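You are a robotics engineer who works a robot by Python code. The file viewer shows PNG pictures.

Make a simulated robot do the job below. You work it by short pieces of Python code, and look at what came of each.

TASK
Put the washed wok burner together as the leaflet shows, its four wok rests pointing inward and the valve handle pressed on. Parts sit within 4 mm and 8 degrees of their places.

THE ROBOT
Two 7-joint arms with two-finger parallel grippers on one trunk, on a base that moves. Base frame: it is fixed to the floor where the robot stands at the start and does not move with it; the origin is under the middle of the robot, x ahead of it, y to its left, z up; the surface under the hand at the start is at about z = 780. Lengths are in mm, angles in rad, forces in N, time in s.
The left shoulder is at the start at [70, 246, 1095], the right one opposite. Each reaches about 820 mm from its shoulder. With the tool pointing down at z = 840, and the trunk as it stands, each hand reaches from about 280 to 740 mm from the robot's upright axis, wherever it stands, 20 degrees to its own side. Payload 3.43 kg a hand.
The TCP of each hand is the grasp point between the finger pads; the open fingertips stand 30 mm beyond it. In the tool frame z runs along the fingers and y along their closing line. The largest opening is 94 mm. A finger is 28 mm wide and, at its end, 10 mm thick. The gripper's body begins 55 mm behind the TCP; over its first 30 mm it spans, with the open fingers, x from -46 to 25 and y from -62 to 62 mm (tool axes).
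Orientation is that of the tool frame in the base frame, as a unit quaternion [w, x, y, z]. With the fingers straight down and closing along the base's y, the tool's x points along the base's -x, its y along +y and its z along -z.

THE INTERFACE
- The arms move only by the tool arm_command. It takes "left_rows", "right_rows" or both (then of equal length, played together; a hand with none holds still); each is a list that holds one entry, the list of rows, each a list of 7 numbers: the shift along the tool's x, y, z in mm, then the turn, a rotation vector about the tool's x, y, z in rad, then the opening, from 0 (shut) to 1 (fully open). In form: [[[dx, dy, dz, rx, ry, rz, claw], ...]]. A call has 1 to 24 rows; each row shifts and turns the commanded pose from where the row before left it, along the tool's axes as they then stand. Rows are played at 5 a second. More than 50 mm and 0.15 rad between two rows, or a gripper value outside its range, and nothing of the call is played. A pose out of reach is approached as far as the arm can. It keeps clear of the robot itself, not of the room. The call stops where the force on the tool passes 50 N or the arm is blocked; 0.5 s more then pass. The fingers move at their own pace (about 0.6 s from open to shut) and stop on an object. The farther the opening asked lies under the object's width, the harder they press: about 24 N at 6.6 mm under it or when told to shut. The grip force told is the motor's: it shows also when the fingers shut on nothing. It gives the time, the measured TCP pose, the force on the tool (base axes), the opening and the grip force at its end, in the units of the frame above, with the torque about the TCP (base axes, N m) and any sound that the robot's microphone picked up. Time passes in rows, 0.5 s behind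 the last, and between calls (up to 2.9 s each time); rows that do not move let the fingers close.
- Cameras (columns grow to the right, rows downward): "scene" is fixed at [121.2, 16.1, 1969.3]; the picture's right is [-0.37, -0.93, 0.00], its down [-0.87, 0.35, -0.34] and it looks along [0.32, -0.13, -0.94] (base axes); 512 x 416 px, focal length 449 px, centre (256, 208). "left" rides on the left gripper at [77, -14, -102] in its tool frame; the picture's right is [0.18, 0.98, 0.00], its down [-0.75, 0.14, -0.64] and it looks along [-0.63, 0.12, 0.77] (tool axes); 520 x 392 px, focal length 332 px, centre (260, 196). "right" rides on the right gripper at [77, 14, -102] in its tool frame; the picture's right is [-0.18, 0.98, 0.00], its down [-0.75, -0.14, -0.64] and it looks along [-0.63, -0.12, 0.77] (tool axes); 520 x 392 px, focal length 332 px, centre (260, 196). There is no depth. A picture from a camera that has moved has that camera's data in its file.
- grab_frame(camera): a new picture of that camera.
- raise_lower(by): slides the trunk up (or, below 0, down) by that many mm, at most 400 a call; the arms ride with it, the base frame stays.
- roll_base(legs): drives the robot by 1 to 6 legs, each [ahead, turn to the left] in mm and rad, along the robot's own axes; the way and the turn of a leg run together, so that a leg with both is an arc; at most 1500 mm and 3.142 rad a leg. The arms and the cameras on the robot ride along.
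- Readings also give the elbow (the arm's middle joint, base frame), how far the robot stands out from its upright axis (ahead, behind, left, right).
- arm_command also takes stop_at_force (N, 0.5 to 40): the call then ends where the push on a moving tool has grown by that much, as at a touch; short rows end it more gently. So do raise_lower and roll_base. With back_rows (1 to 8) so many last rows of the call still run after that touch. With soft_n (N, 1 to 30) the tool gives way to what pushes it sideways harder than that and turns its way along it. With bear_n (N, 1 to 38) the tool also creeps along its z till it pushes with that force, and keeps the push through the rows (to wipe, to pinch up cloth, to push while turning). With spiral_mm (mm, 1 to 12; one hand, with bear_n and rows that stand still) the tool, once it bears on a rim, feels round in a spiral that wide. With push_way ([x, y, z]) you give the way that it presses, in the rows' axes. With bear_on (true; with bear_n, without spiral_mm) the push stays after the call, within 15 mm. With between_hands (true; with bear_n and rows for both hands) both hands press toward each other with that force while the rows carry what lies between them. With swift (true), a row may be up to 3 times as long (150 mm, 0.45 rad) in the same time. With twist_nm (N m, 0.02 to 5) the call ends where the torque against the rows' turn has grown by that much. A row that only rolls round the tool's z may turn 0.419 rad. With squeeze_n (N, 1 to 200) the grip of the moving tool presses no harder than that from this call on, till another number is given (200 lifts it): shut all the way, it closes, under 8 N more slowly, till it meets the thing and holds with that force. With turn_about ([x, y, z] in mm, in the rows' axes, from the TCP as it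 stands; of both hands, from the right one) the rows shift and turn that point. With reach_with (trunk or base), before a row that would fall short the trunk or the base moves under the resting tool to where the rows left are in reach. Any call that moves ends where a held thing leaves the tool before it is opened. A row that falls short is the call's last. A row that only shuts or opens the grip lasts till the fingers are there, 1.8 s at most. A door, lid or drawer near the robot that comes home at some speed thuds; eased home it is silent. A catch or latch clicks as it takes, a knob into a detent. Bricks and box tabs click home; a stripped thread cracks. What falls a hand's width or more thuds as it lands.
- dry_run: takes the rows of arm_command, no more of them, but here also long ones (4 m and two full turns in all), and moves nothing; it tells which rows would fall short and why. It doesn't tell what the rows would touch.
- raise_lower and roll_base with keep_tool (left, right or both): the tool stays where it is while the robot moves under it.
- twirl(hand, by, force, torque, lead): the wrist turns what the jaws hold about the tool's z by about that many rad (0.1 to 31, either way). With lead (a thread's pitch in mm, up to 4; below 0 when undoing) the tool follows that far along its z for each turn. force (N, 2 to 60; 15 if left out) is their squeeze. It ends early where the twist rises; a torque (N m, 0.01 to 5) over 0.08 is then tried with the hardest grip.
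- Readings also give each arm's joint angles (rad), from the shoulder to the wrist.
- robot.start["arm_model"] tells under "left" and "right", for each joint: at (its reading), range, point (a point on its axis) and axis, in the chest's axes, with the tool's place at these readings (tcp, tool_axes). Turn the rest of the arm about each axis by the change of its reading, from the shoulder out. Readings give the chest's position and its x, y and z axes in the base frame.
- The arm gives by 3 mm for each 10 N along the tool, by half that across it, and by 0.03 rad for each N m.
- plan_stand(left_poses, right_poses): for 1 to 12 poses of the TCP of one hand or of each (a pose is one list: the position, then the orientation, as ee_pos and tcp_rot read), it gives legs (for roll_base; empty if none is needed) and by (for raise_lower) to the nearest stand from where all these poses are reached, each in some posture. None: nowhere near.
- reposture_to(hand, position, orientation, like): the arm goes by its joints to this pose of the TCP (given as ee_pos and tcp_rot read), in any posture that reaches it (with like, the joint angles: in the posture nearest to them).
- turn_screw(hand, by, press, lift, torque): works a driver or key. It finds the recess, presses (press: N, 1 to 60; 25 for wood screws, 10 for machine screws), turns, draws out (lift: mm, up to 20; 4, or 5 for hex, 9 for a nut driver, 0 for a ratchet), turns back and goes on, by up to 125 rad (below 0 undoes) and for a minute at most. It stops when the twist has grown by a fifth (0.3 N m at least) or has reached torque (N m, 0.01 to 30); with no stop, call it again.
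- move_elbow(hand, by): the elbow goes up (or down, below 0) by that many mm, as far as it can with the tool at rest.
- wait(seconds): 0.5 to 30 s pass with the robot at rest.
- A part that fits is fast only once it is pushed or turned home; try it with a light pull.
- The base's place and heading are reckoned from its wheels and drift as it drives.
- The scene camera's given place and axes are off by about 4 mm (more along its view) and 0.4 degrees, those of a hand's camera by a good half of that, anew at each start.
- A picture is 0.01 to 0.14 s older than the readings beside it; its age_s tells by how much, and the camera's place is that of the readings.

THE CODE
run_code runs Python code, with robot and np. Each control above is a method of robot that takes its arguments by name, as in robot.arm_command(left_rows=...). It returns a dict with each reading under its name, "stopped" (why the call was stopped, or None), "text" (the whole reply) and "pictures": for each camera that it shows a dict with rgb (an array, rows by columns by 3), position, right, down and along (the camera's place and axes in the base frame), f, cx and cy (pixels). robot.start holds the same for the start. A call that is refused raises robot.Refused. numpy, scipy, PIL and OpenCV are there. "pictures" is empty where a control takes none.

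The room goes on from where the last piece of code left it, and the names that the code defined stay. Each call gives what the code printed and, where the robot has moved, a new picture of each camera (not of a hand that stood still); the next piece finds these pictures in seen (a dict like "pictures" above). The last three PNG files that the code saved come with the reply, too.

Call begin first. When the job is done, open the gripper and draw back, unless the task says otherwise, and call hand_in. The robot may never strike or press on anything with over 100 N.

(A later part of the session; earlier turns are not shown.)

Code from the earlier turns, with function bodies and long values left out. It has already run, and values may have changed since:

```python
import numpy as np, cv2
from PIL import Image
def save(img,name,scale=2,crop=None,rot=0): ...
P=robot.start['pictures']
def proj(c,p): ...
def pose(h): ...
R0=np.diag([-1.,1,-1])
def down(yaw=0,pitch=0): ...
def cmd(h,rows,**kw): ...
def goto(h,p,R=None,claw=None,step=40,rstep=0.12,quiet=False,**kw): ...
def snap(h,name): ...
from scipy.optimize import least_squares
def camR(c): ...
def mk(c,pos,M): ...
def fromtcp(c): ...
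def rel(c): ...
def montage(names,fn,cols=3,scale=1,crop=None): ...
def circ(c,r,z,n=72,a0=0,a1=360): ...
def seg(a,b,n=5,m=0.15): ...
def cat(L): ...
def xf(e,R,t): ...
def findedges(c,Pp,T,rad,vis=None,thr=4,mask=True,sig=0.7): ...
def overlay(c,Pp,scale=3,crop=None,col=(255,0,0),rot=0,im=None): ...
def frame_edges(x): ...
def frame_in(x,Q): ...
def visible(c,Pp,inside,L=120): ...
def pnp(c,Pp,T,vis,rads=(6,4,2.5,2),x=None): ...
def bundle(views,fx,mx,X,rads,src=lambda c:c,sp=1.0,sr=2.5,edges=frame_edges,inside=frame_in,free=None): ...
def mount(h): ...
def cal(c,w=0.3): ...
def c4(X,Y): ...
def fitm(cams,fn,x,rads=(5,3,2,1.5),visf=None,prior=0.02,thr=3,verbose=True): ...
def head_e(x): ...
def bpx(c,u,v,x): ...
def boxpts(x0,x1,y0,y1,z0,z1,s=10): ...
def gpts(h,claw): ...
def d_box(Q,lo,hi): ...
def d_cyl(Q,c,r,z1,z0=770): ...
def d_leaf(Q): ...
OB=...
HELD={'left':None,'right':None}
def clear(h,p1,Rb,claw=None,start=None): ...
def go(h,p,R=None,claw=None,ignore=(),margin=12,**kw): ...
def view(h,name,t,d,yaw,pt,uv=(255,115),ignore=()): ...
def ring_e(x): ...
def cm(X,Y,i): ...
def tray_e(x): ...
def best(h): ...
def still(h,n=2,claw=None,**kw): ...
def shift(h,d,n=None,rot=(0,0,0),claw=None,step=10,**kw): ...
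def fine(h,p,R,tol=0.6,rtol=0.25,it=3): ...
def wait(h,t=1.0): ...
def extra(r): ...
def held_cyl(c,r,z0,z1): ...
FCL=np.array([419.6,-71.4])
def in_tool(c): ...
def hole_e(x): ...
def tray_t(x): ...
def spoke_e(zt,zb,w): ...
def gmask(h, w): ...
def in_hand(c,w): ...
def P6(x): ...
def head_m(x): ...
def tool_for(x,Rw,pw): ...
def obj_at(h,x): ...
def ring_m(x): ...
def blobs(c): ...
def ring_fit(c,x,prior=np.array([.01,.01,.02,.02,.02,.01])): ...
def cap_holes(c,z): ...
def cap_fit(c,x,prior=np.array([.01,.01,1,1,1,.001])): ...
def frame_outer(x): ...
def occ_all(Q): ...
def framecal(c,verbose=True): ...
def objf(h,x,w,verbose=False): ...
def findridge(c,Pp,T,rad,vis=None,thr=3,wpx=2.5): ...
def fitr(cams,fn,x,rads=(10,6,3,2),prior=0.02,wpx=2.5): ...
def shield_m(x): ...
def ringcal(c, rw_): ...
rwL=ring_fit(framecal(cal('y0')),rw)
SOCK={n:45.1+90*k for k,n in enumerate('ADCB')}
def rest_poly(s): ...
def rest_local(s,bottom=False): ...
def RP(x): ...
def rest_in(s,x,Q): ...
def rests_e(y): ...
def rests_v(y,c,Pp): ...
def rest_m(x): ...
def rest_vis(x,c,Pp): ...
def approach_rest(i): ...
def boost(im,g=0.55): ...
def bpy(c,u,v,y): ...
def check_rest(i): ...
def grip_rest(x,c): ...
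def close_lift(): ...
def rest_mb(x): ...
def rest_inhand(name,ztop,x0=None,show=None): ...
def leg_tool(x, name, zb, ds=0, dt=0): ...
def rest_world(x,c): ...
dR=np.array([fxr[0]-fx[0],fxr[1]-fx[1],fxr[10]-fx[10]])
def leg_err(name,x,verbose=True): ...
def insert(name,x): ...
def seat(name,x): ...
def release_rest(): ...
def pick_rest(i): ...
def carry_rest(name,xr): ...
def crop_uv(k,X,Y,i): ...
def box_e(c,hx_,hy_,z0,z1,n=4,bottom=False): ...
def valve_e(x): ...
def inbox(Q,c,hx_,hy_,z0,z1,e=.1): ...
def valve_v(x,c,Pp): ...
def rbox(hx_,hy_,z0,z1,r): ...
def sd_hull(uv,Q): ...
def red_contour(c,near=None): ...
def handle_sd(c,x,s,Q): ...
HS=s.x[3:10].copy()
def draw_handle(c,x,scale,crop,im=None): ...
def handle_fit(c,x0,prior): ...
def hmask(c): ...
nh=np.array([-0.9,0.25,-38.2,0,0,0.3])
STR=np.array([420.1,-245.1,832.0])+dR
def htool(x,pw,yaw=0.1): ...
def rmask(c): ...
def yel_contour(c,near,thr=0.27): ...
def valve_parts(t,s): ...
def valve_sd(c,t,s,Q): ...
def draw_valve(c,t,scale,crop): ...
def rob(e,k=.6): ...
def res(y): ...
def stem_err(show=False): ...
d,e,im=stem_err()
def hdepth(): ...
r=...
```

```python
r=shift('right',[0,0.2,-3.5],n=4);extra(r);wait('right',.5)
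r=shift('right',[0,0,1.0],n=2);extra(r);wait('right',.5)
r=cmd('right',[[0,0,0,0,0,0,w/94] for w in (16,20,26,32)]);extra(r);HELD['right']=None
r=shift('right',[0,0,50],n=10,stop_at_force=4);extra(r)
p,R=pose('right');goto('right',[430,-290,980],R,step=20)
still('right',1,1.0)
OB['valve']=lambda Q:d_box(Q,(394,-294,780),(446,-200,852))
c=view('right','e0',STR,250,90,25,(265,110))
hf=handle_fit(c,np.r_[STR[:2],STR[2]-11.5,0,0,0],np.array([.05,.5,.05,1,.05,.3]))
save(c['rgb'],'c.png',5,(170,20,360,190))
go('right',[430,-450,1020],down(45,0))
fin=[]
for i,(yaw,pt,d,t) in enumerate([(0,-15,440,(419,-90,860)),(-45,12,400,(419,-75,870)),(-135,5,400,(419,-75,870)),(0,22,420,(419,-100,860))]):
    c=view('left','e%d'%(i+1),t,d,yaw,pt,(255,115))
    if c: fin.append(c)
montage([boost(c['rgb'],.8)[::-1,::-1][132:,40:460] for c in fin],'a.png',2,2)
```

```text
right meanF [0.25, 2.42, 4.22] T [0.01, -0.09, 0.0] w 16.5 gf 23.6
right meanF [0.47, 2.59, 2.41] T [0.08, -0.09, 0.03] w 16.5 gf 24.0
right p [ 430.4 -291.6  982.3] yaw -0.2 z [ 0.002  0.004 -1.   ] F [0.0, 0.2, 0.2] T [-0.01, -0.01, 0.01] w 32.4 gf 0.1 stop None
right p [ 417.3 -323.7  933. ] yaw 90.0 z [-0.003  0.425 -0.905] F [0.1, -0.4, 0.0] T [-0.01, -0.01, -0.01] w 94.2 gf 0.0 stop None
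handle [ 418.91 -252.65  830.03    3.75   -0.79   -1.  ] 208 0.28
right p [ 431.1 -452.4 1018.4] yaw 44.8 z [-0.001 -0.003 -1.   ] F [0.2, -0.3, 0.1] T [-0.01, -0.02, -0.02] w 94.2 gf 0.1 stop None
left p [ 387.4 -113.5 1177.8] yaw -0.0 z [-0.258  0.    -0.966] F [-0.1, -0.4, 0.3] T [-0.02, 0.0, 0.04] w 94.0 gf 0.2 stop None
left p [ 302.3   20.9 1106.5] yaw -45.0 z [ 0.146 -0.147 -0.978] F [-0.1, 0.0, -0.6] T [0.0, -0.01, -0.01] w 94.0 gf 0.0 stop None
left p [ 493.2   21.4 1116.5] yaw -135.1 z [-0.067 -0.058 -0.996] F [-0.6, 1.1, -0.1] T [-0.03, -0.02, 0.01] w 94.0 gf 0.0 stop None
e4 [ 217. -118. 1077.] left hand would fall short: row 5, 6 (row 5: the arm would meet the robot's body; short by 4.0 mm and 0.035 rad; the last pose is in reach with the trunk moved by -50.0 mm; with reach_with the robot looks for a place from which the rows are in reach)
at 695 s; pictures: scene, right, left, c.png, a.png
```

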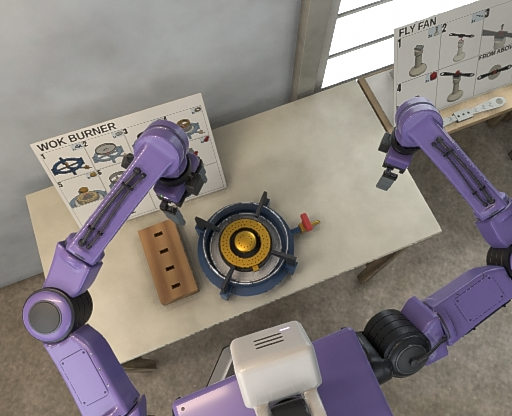

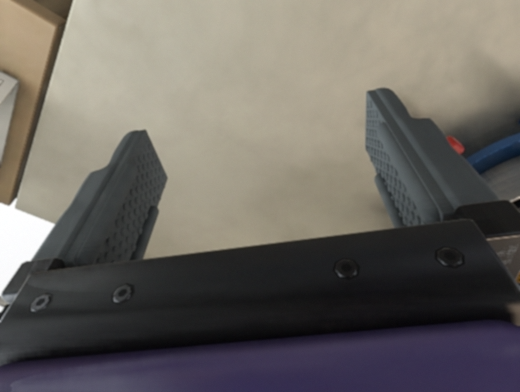

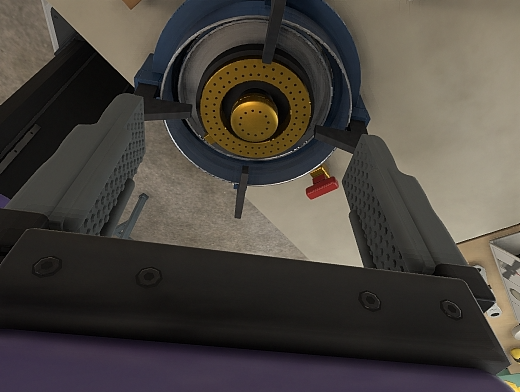

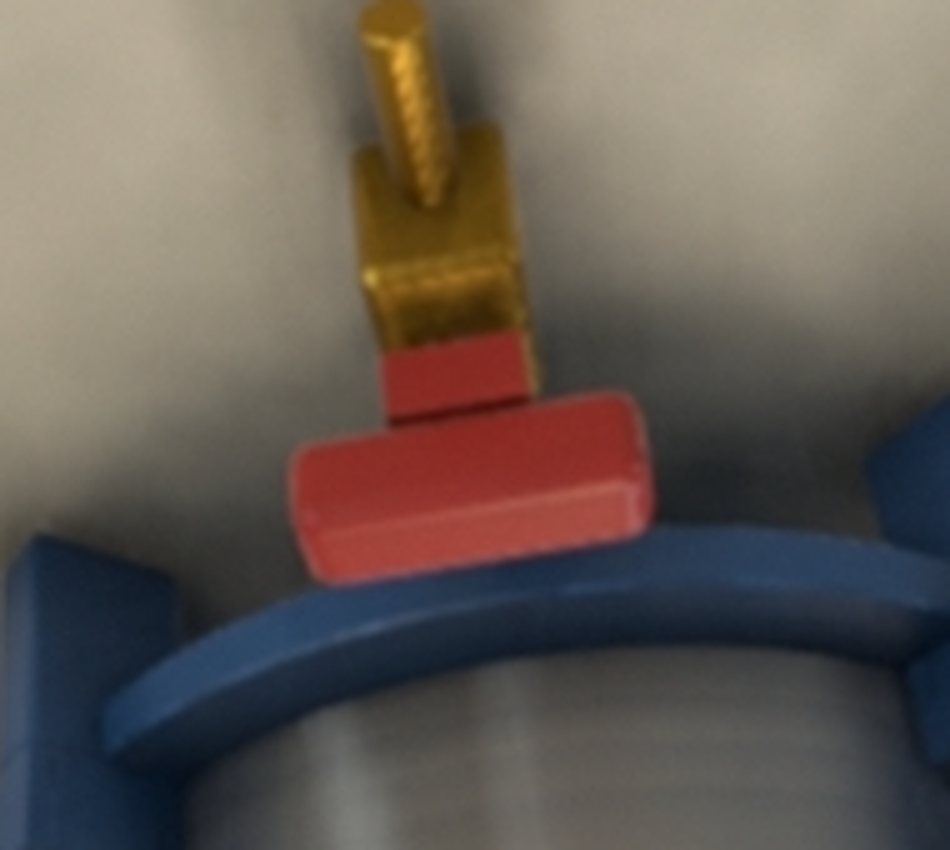

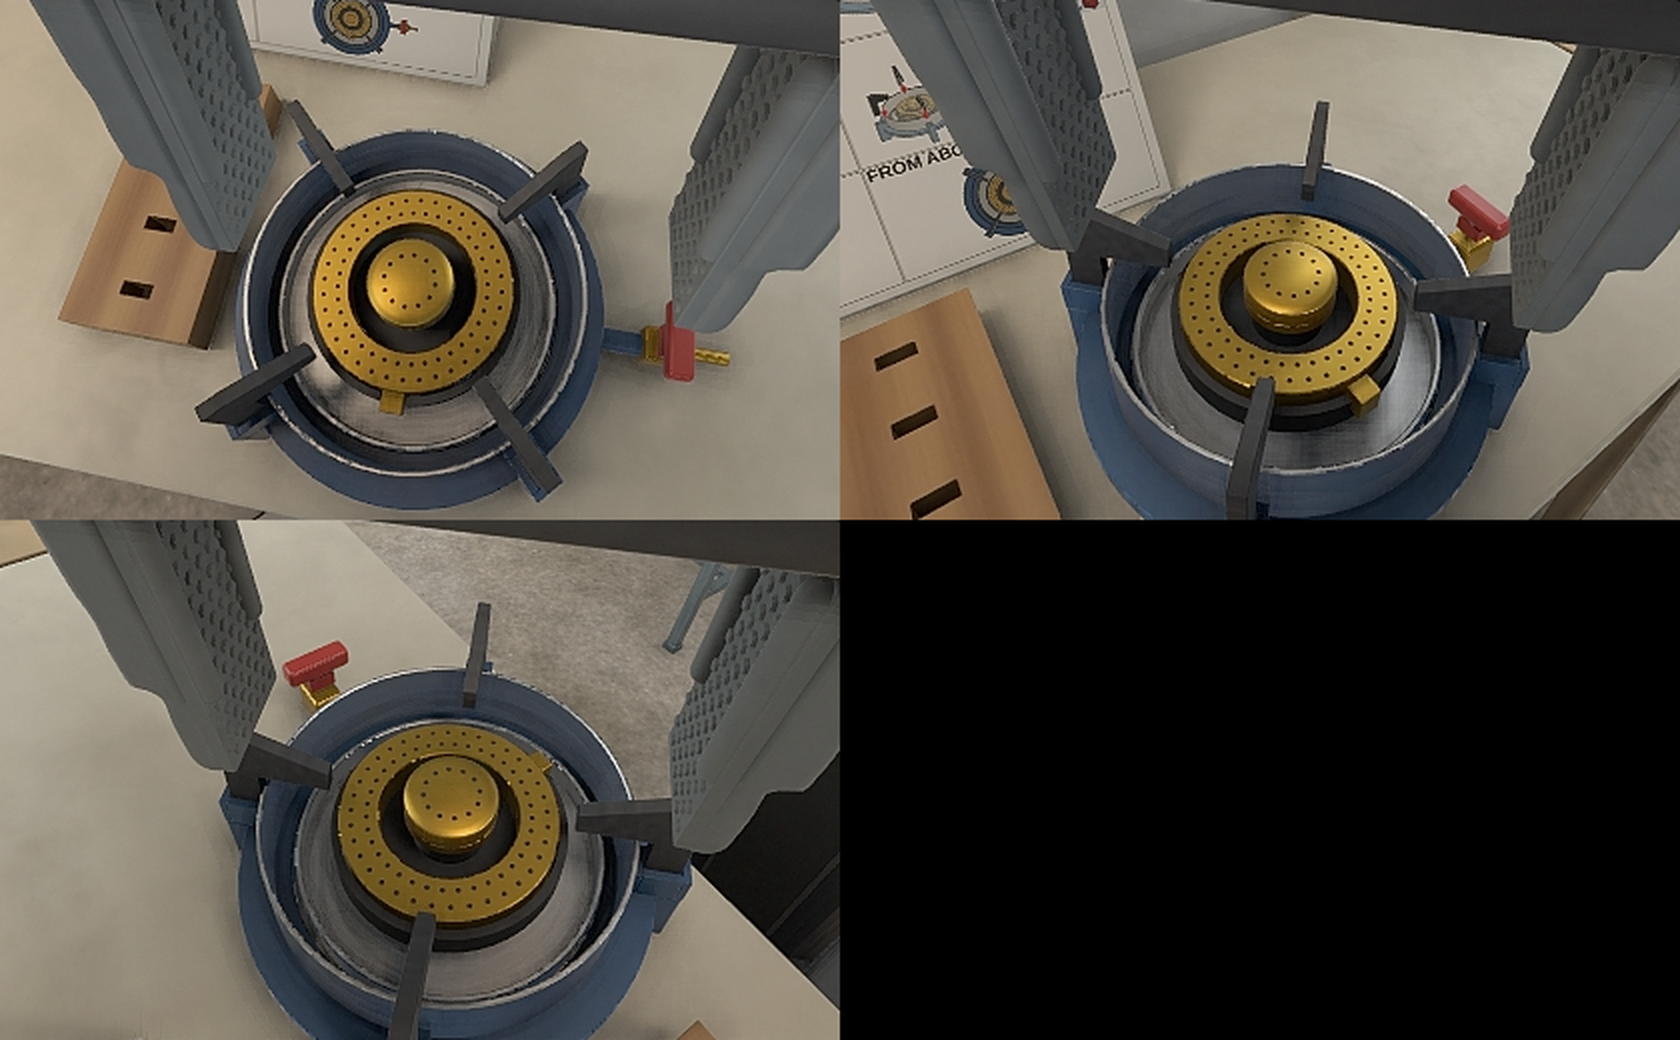

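```python
cs=[framecal(cal(k)) for k in ('e1','e2','e3')]
for c in cs:
    ring_fit(c,rwL,np.array([.01,.01,.5,.2,.2,.01]));cap_fit(c,[419.6,-71.3,867,0,0,0],np.array([.01,.01,1,.3,.3,.001]))
fitr(cs,shield_m,[419.6,-71.4,829,0,0,0],(4,3,2),prior=np.array([.02,.02,.05,.05,.05,5]),wpx=2)
fitr(cs,lambda x:xf(circ((0,0),91.7,18,120),*P6(x)),[418.7,-71.2,819,0,0,0],(2,1.5),prior=np.array([.02,.02,.05,.05,.05,5]),wpx=2)
allp=[[] for c in cs]
for n in 'ADCB':
    a=np.radians(SOCK[n]);er=np.array([np.cos(a),np.sin(a),0]);et=np.array([-np.sin(a),np.cos(a),0])
    x0=np.r_[np.r_[FCL,910.9]+er*135.9,0,0,SOCK[n]+180]
    vis=lambda x,c,Pp:rest_vis(x,c,Pp)&(Pp[:,2]>866)
    x=fitm(cs,rest_m,x0,(3,2,1.5),vis,prior=np.array([.1,.1,.1,.3,.3,.3]),verbose=False)
    Ro,to=RP(x);mid=to+Ro@[25,0,-35];m0=x0[:3]+RP(x0)[0]@[25,0,-35]
    print(n,'top ds,dt,dz',np.array([(x-x0)[:3]@er,(x-x0)[:3]@et,(x-x0)[2]]).round(1),'mid',(mid-m0).round(1),'rot',(x-x0)[3:].round(1))
    for i,c in enumerate(cs):
        Pp=rest_m(x0)[0];allp[i].append(Pp[vis(x0,c,Pp)])
ce=cal('e0');ce=mk(ce,ce['position']-dR,camR(ce))
hc_=cs+[ce];Qs=[red_contour(c,proj(c,[420,-245,840])) for c in hc_]
s=least_squares(lambda y:np.concatenate([rob(handle_sd(c,y,HS,Q)) for c,Q in zip(hc_,Qs)]),[420.1,-245.1,820.3,0,0,0]);print('handle',s.x.round(2))
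montage([overlay(c,np.vstack(p_),3,(110,0,420,240)) for c,p_ in zip(cs[:2],allp)],'a.png',2)
```

```text
framecal [ 0.  -0.7  0.6  0.  -1.9  0.1] 217 0.27 dTCP [-0.36 -0.24 -0.88]
framecal [ 0.1 -0.6  0.5  0.5  1.1 -1.2] 121 0.26 dTCP [ 0.11  0.18 -0.89]
framecal [ 0.1  0.5 -0.4 -0.  -0.2  0.4] 119 0.16 dTCP [-0.   -0.08  0.7 ]
ring [420.39 -70.95 847.78  -0.05   0.09 180.35] 72 0.05
cap [419.22 -70.97 867.01   0.19  -0.07   0.16] 12 0.05
ring [420.71 -71.8  847.8    0.04   0.03 180.47] 72 0.05
cap [419.09 -71.18 866.99   0.11  -0.14   0.57] 12 0.04
ring [419.63 -71.81 848.02   0.02   0.02 180.38] 72 0.05
cap [419.18 -71.33 867.    -0.03  -0.27   0.15] 12 0.05
fitr [420.39 -72.16 828.4   -0.34  -0.46  -0.  ] 655 0.26
fitr [418.32 -70.88 819.78   0.07  -0.15  -0.  ] 317 0.26
A top ds,dt,dz [-0.1 -0.1 -0.2] mid [-0.9 -0.   0.2] rot [-1.2 -1.  -0. ]
D top ds,dt,dz [-1.3 -0.5  1.5] mid [ 0.4 -1.1  1.4] rot [-1.8  0.3  0.1]
C top ds,dt,dz [-1.2  0.4  1. ] mid [0.4 1.  0.8] rot [1.2 0.4 0. ]
B top ds,dt,dz [-3.1  0.6  2.5] mid [-1.   1.   1.4] rot [ 1.1  2.8 -0.2]
handle [ 420.59 -245.85  821.57   -2.49   -2.05    0.79]
at 695 s; pictures: a.png
```

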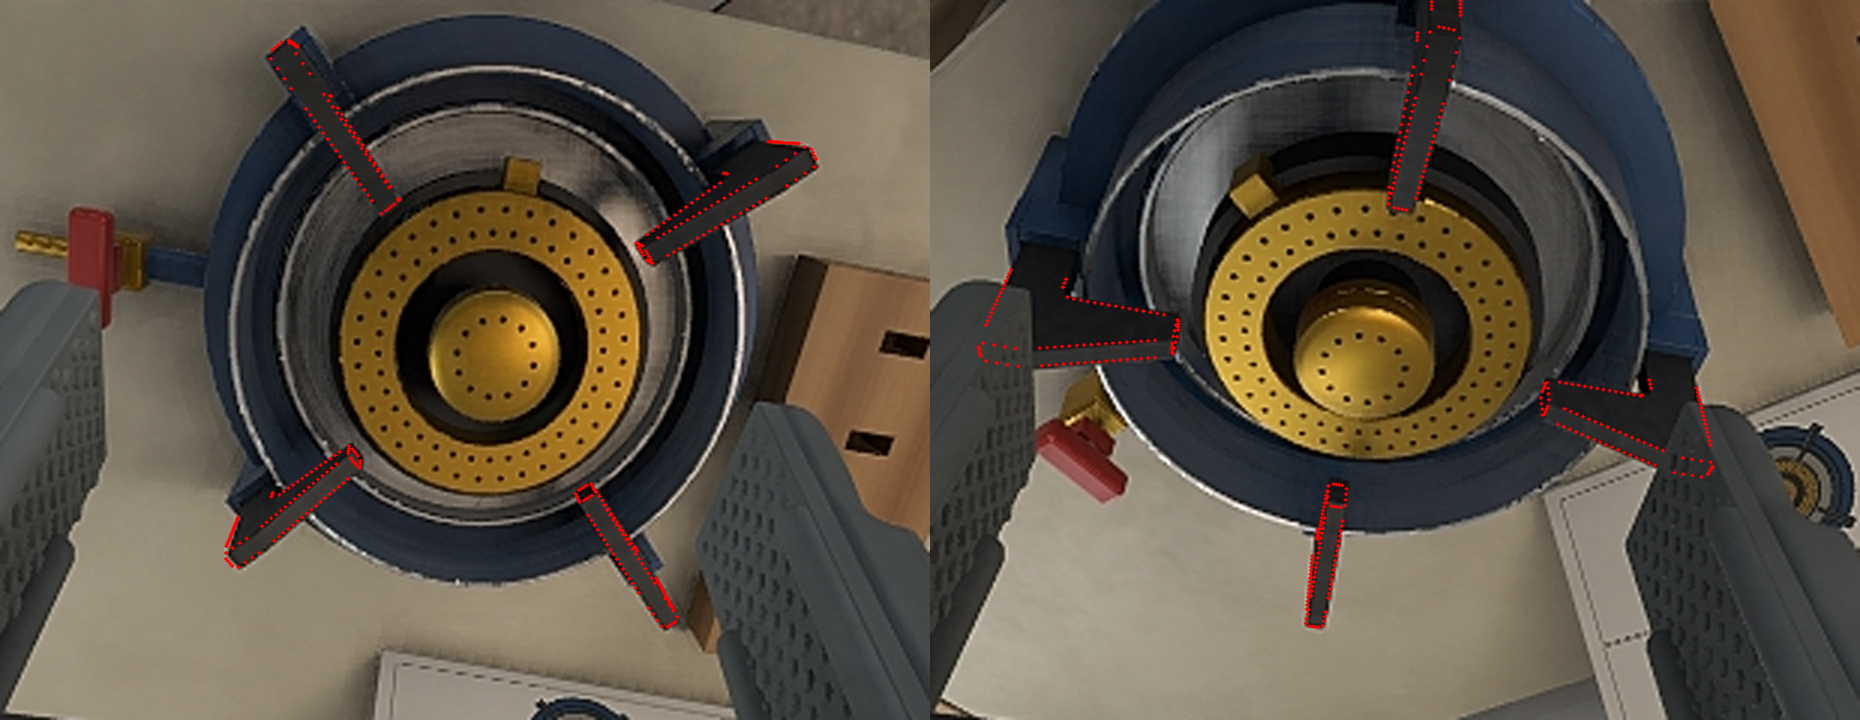

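```python
go('left',[430,300,1080],down(-30,0))
cr=view('right','sb3',[508,-160,890],330,55,45,(265,120))
crf=framecal(cr);crf=mk(crf,crf['position']-dR,camR(crf))
a=np.radians(SOCK['B']);er=np.array([np.cos(a),np.sin(a),0]);et=np.array([-np.sin(a),np.cos(a),0])
x0=np.r_[np.r_[FCL,910.9]+er*135.9,0,0,SOCK['B']+180]
vis=lambda x,c,Pp:rest_vis(x,c,Pp)&(Pp[:,2]>(855 if c['h']=='right' else 866))
x=fitm([crf,cs[0],cs[2]],rest_m,x0,(3,2,1.5),vis,prior=np.array([.1,.1,.1,.3,.3,.3]))
print('top ds,dt,dz',np.array([(x-x0)[:3]@er,(x-x0)[:3]@et,(x-x0)[2]]).round(1),(x-x0)[3:].round(1))
d=dict(crf);d['rgb']=boost(cr['rgb'],.7);Pp=rest_m(x0)[0]
Image.fromarray(overlay(d,Pp[vis(x0,d,Pp)],6,(190,20,360,180))).save('a.png')
goto('right',[400,-380,1000],down(55,30),step=25)
go('right',[430,-440,1060],down(30,0))
s9=snap('scene','s9');montage([P['scene']['rgb'],s9['rgb']],'b.png',2,1.8)
```

```text
left p [ 430.2  299.  1080.1] yaw -29.9 z [ 0.003 -0.011 -1.   ] F [-0.1, -0.2, -0.2] T [-0.02, 0.01, 0.03] w 94.0 gf 0.0 stop None
right p [ 392.6 -306.5  972.9] yaw 54.8 z [ 0.407  0.579 -0.706] F [0.4, -0.6, 0.5] T [-0.02, 0.0, -0.02] w 94.2 gf 0.1 stop None
framecal [ 0.2  0.9  0.3 -0.6  0.3  0.1] 75 0.41 dTCP [0.15 0.36 1.01]
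fit [ 514.47 -164.83  913.31    1.31    2.64  495.22] n 278 med 0.2
top ds,dt,dz [-2.8  0.8  2.4] [1.3 2.6 0.1]
right p [ 402.9 -382.9 1001.9] yaw 54.8 z [ 0.287  0.412 -0.865] F [0.2, -0.2, 0.6] T [0.0, 0.02, 0.04] w 94.2 gf 0.1 stop None
right p [ 428.6 -438.6 1060.7] yaw 30.0 z [-0.    -0.006 -1.   ] F [0.8, 0.1, 0.2] T [0.01, 0.02, 0.01] w 94.2 gf 0.1 stop None
at 703 s; pictures: scene, right, left, a.png, b.png
```

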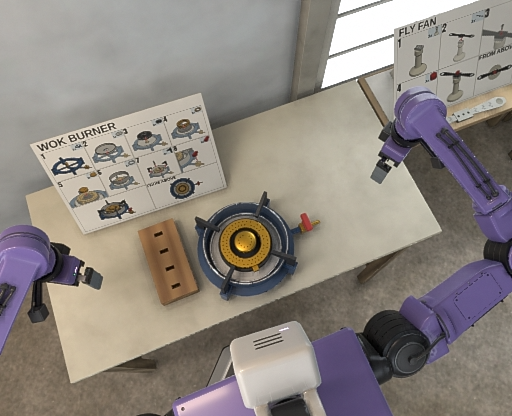

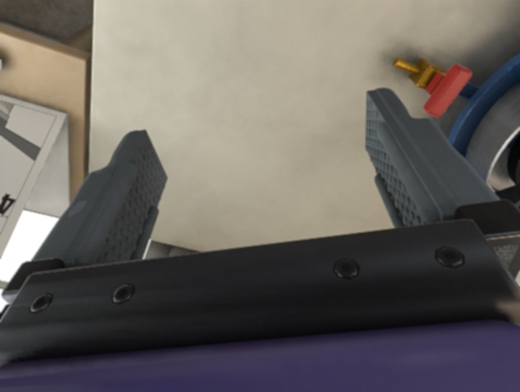

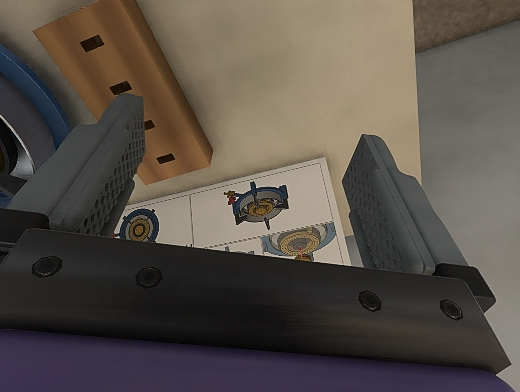

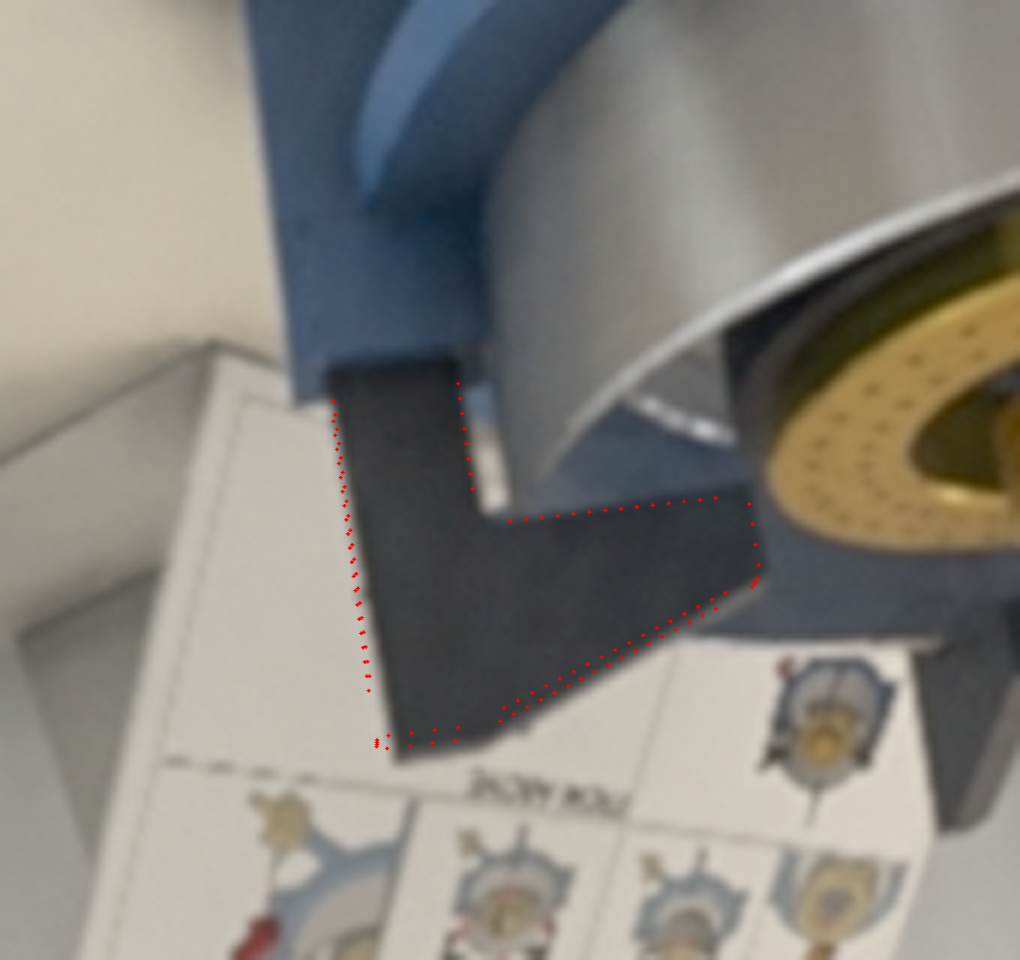

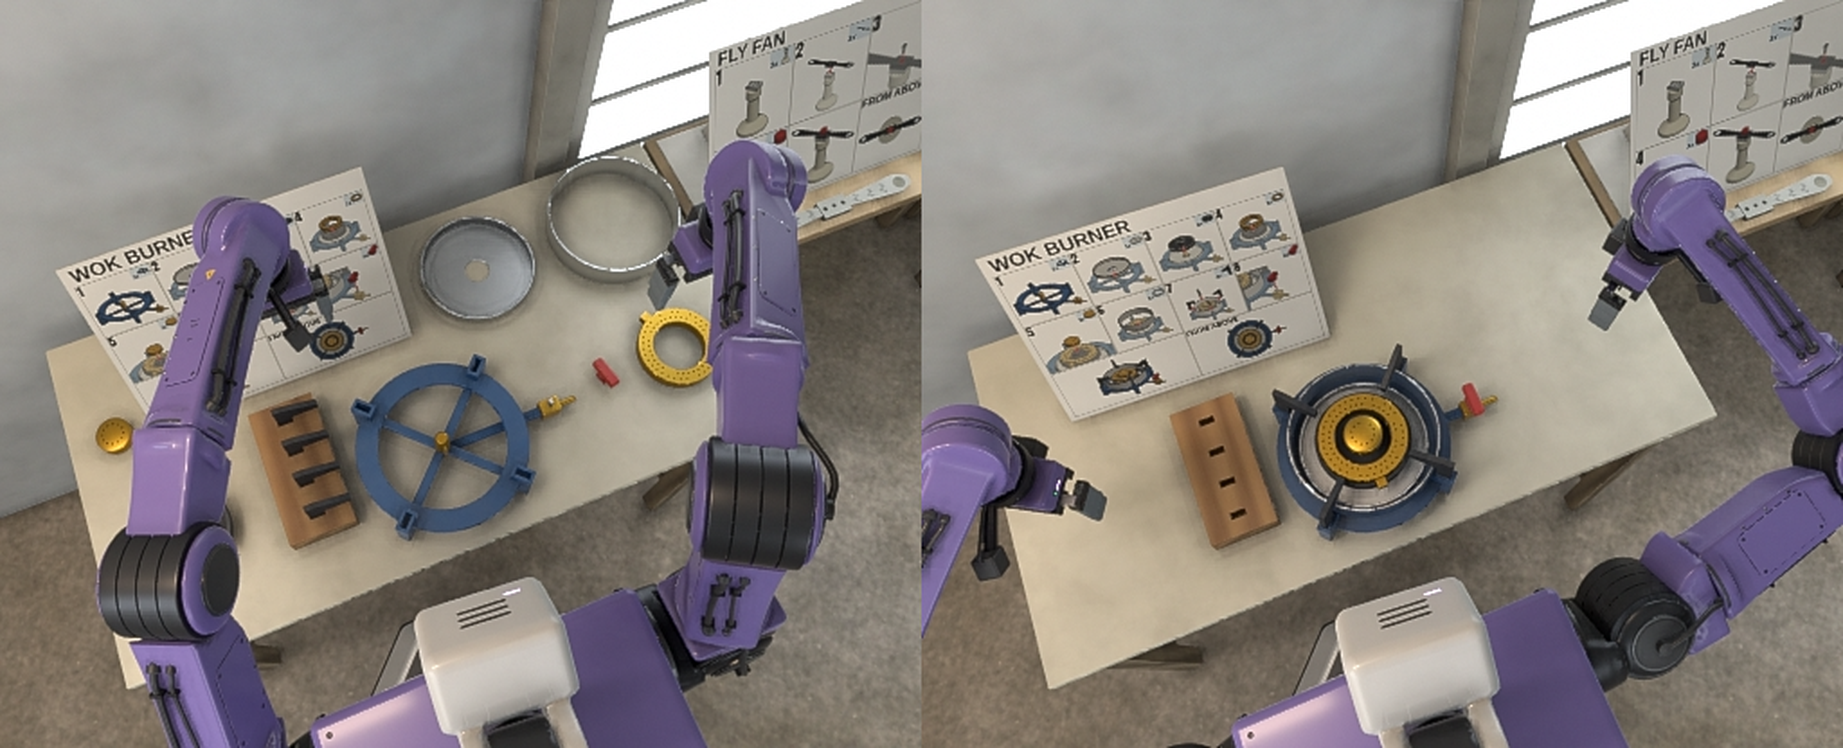

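Request:
hand_in()

```text
Handed in.
```

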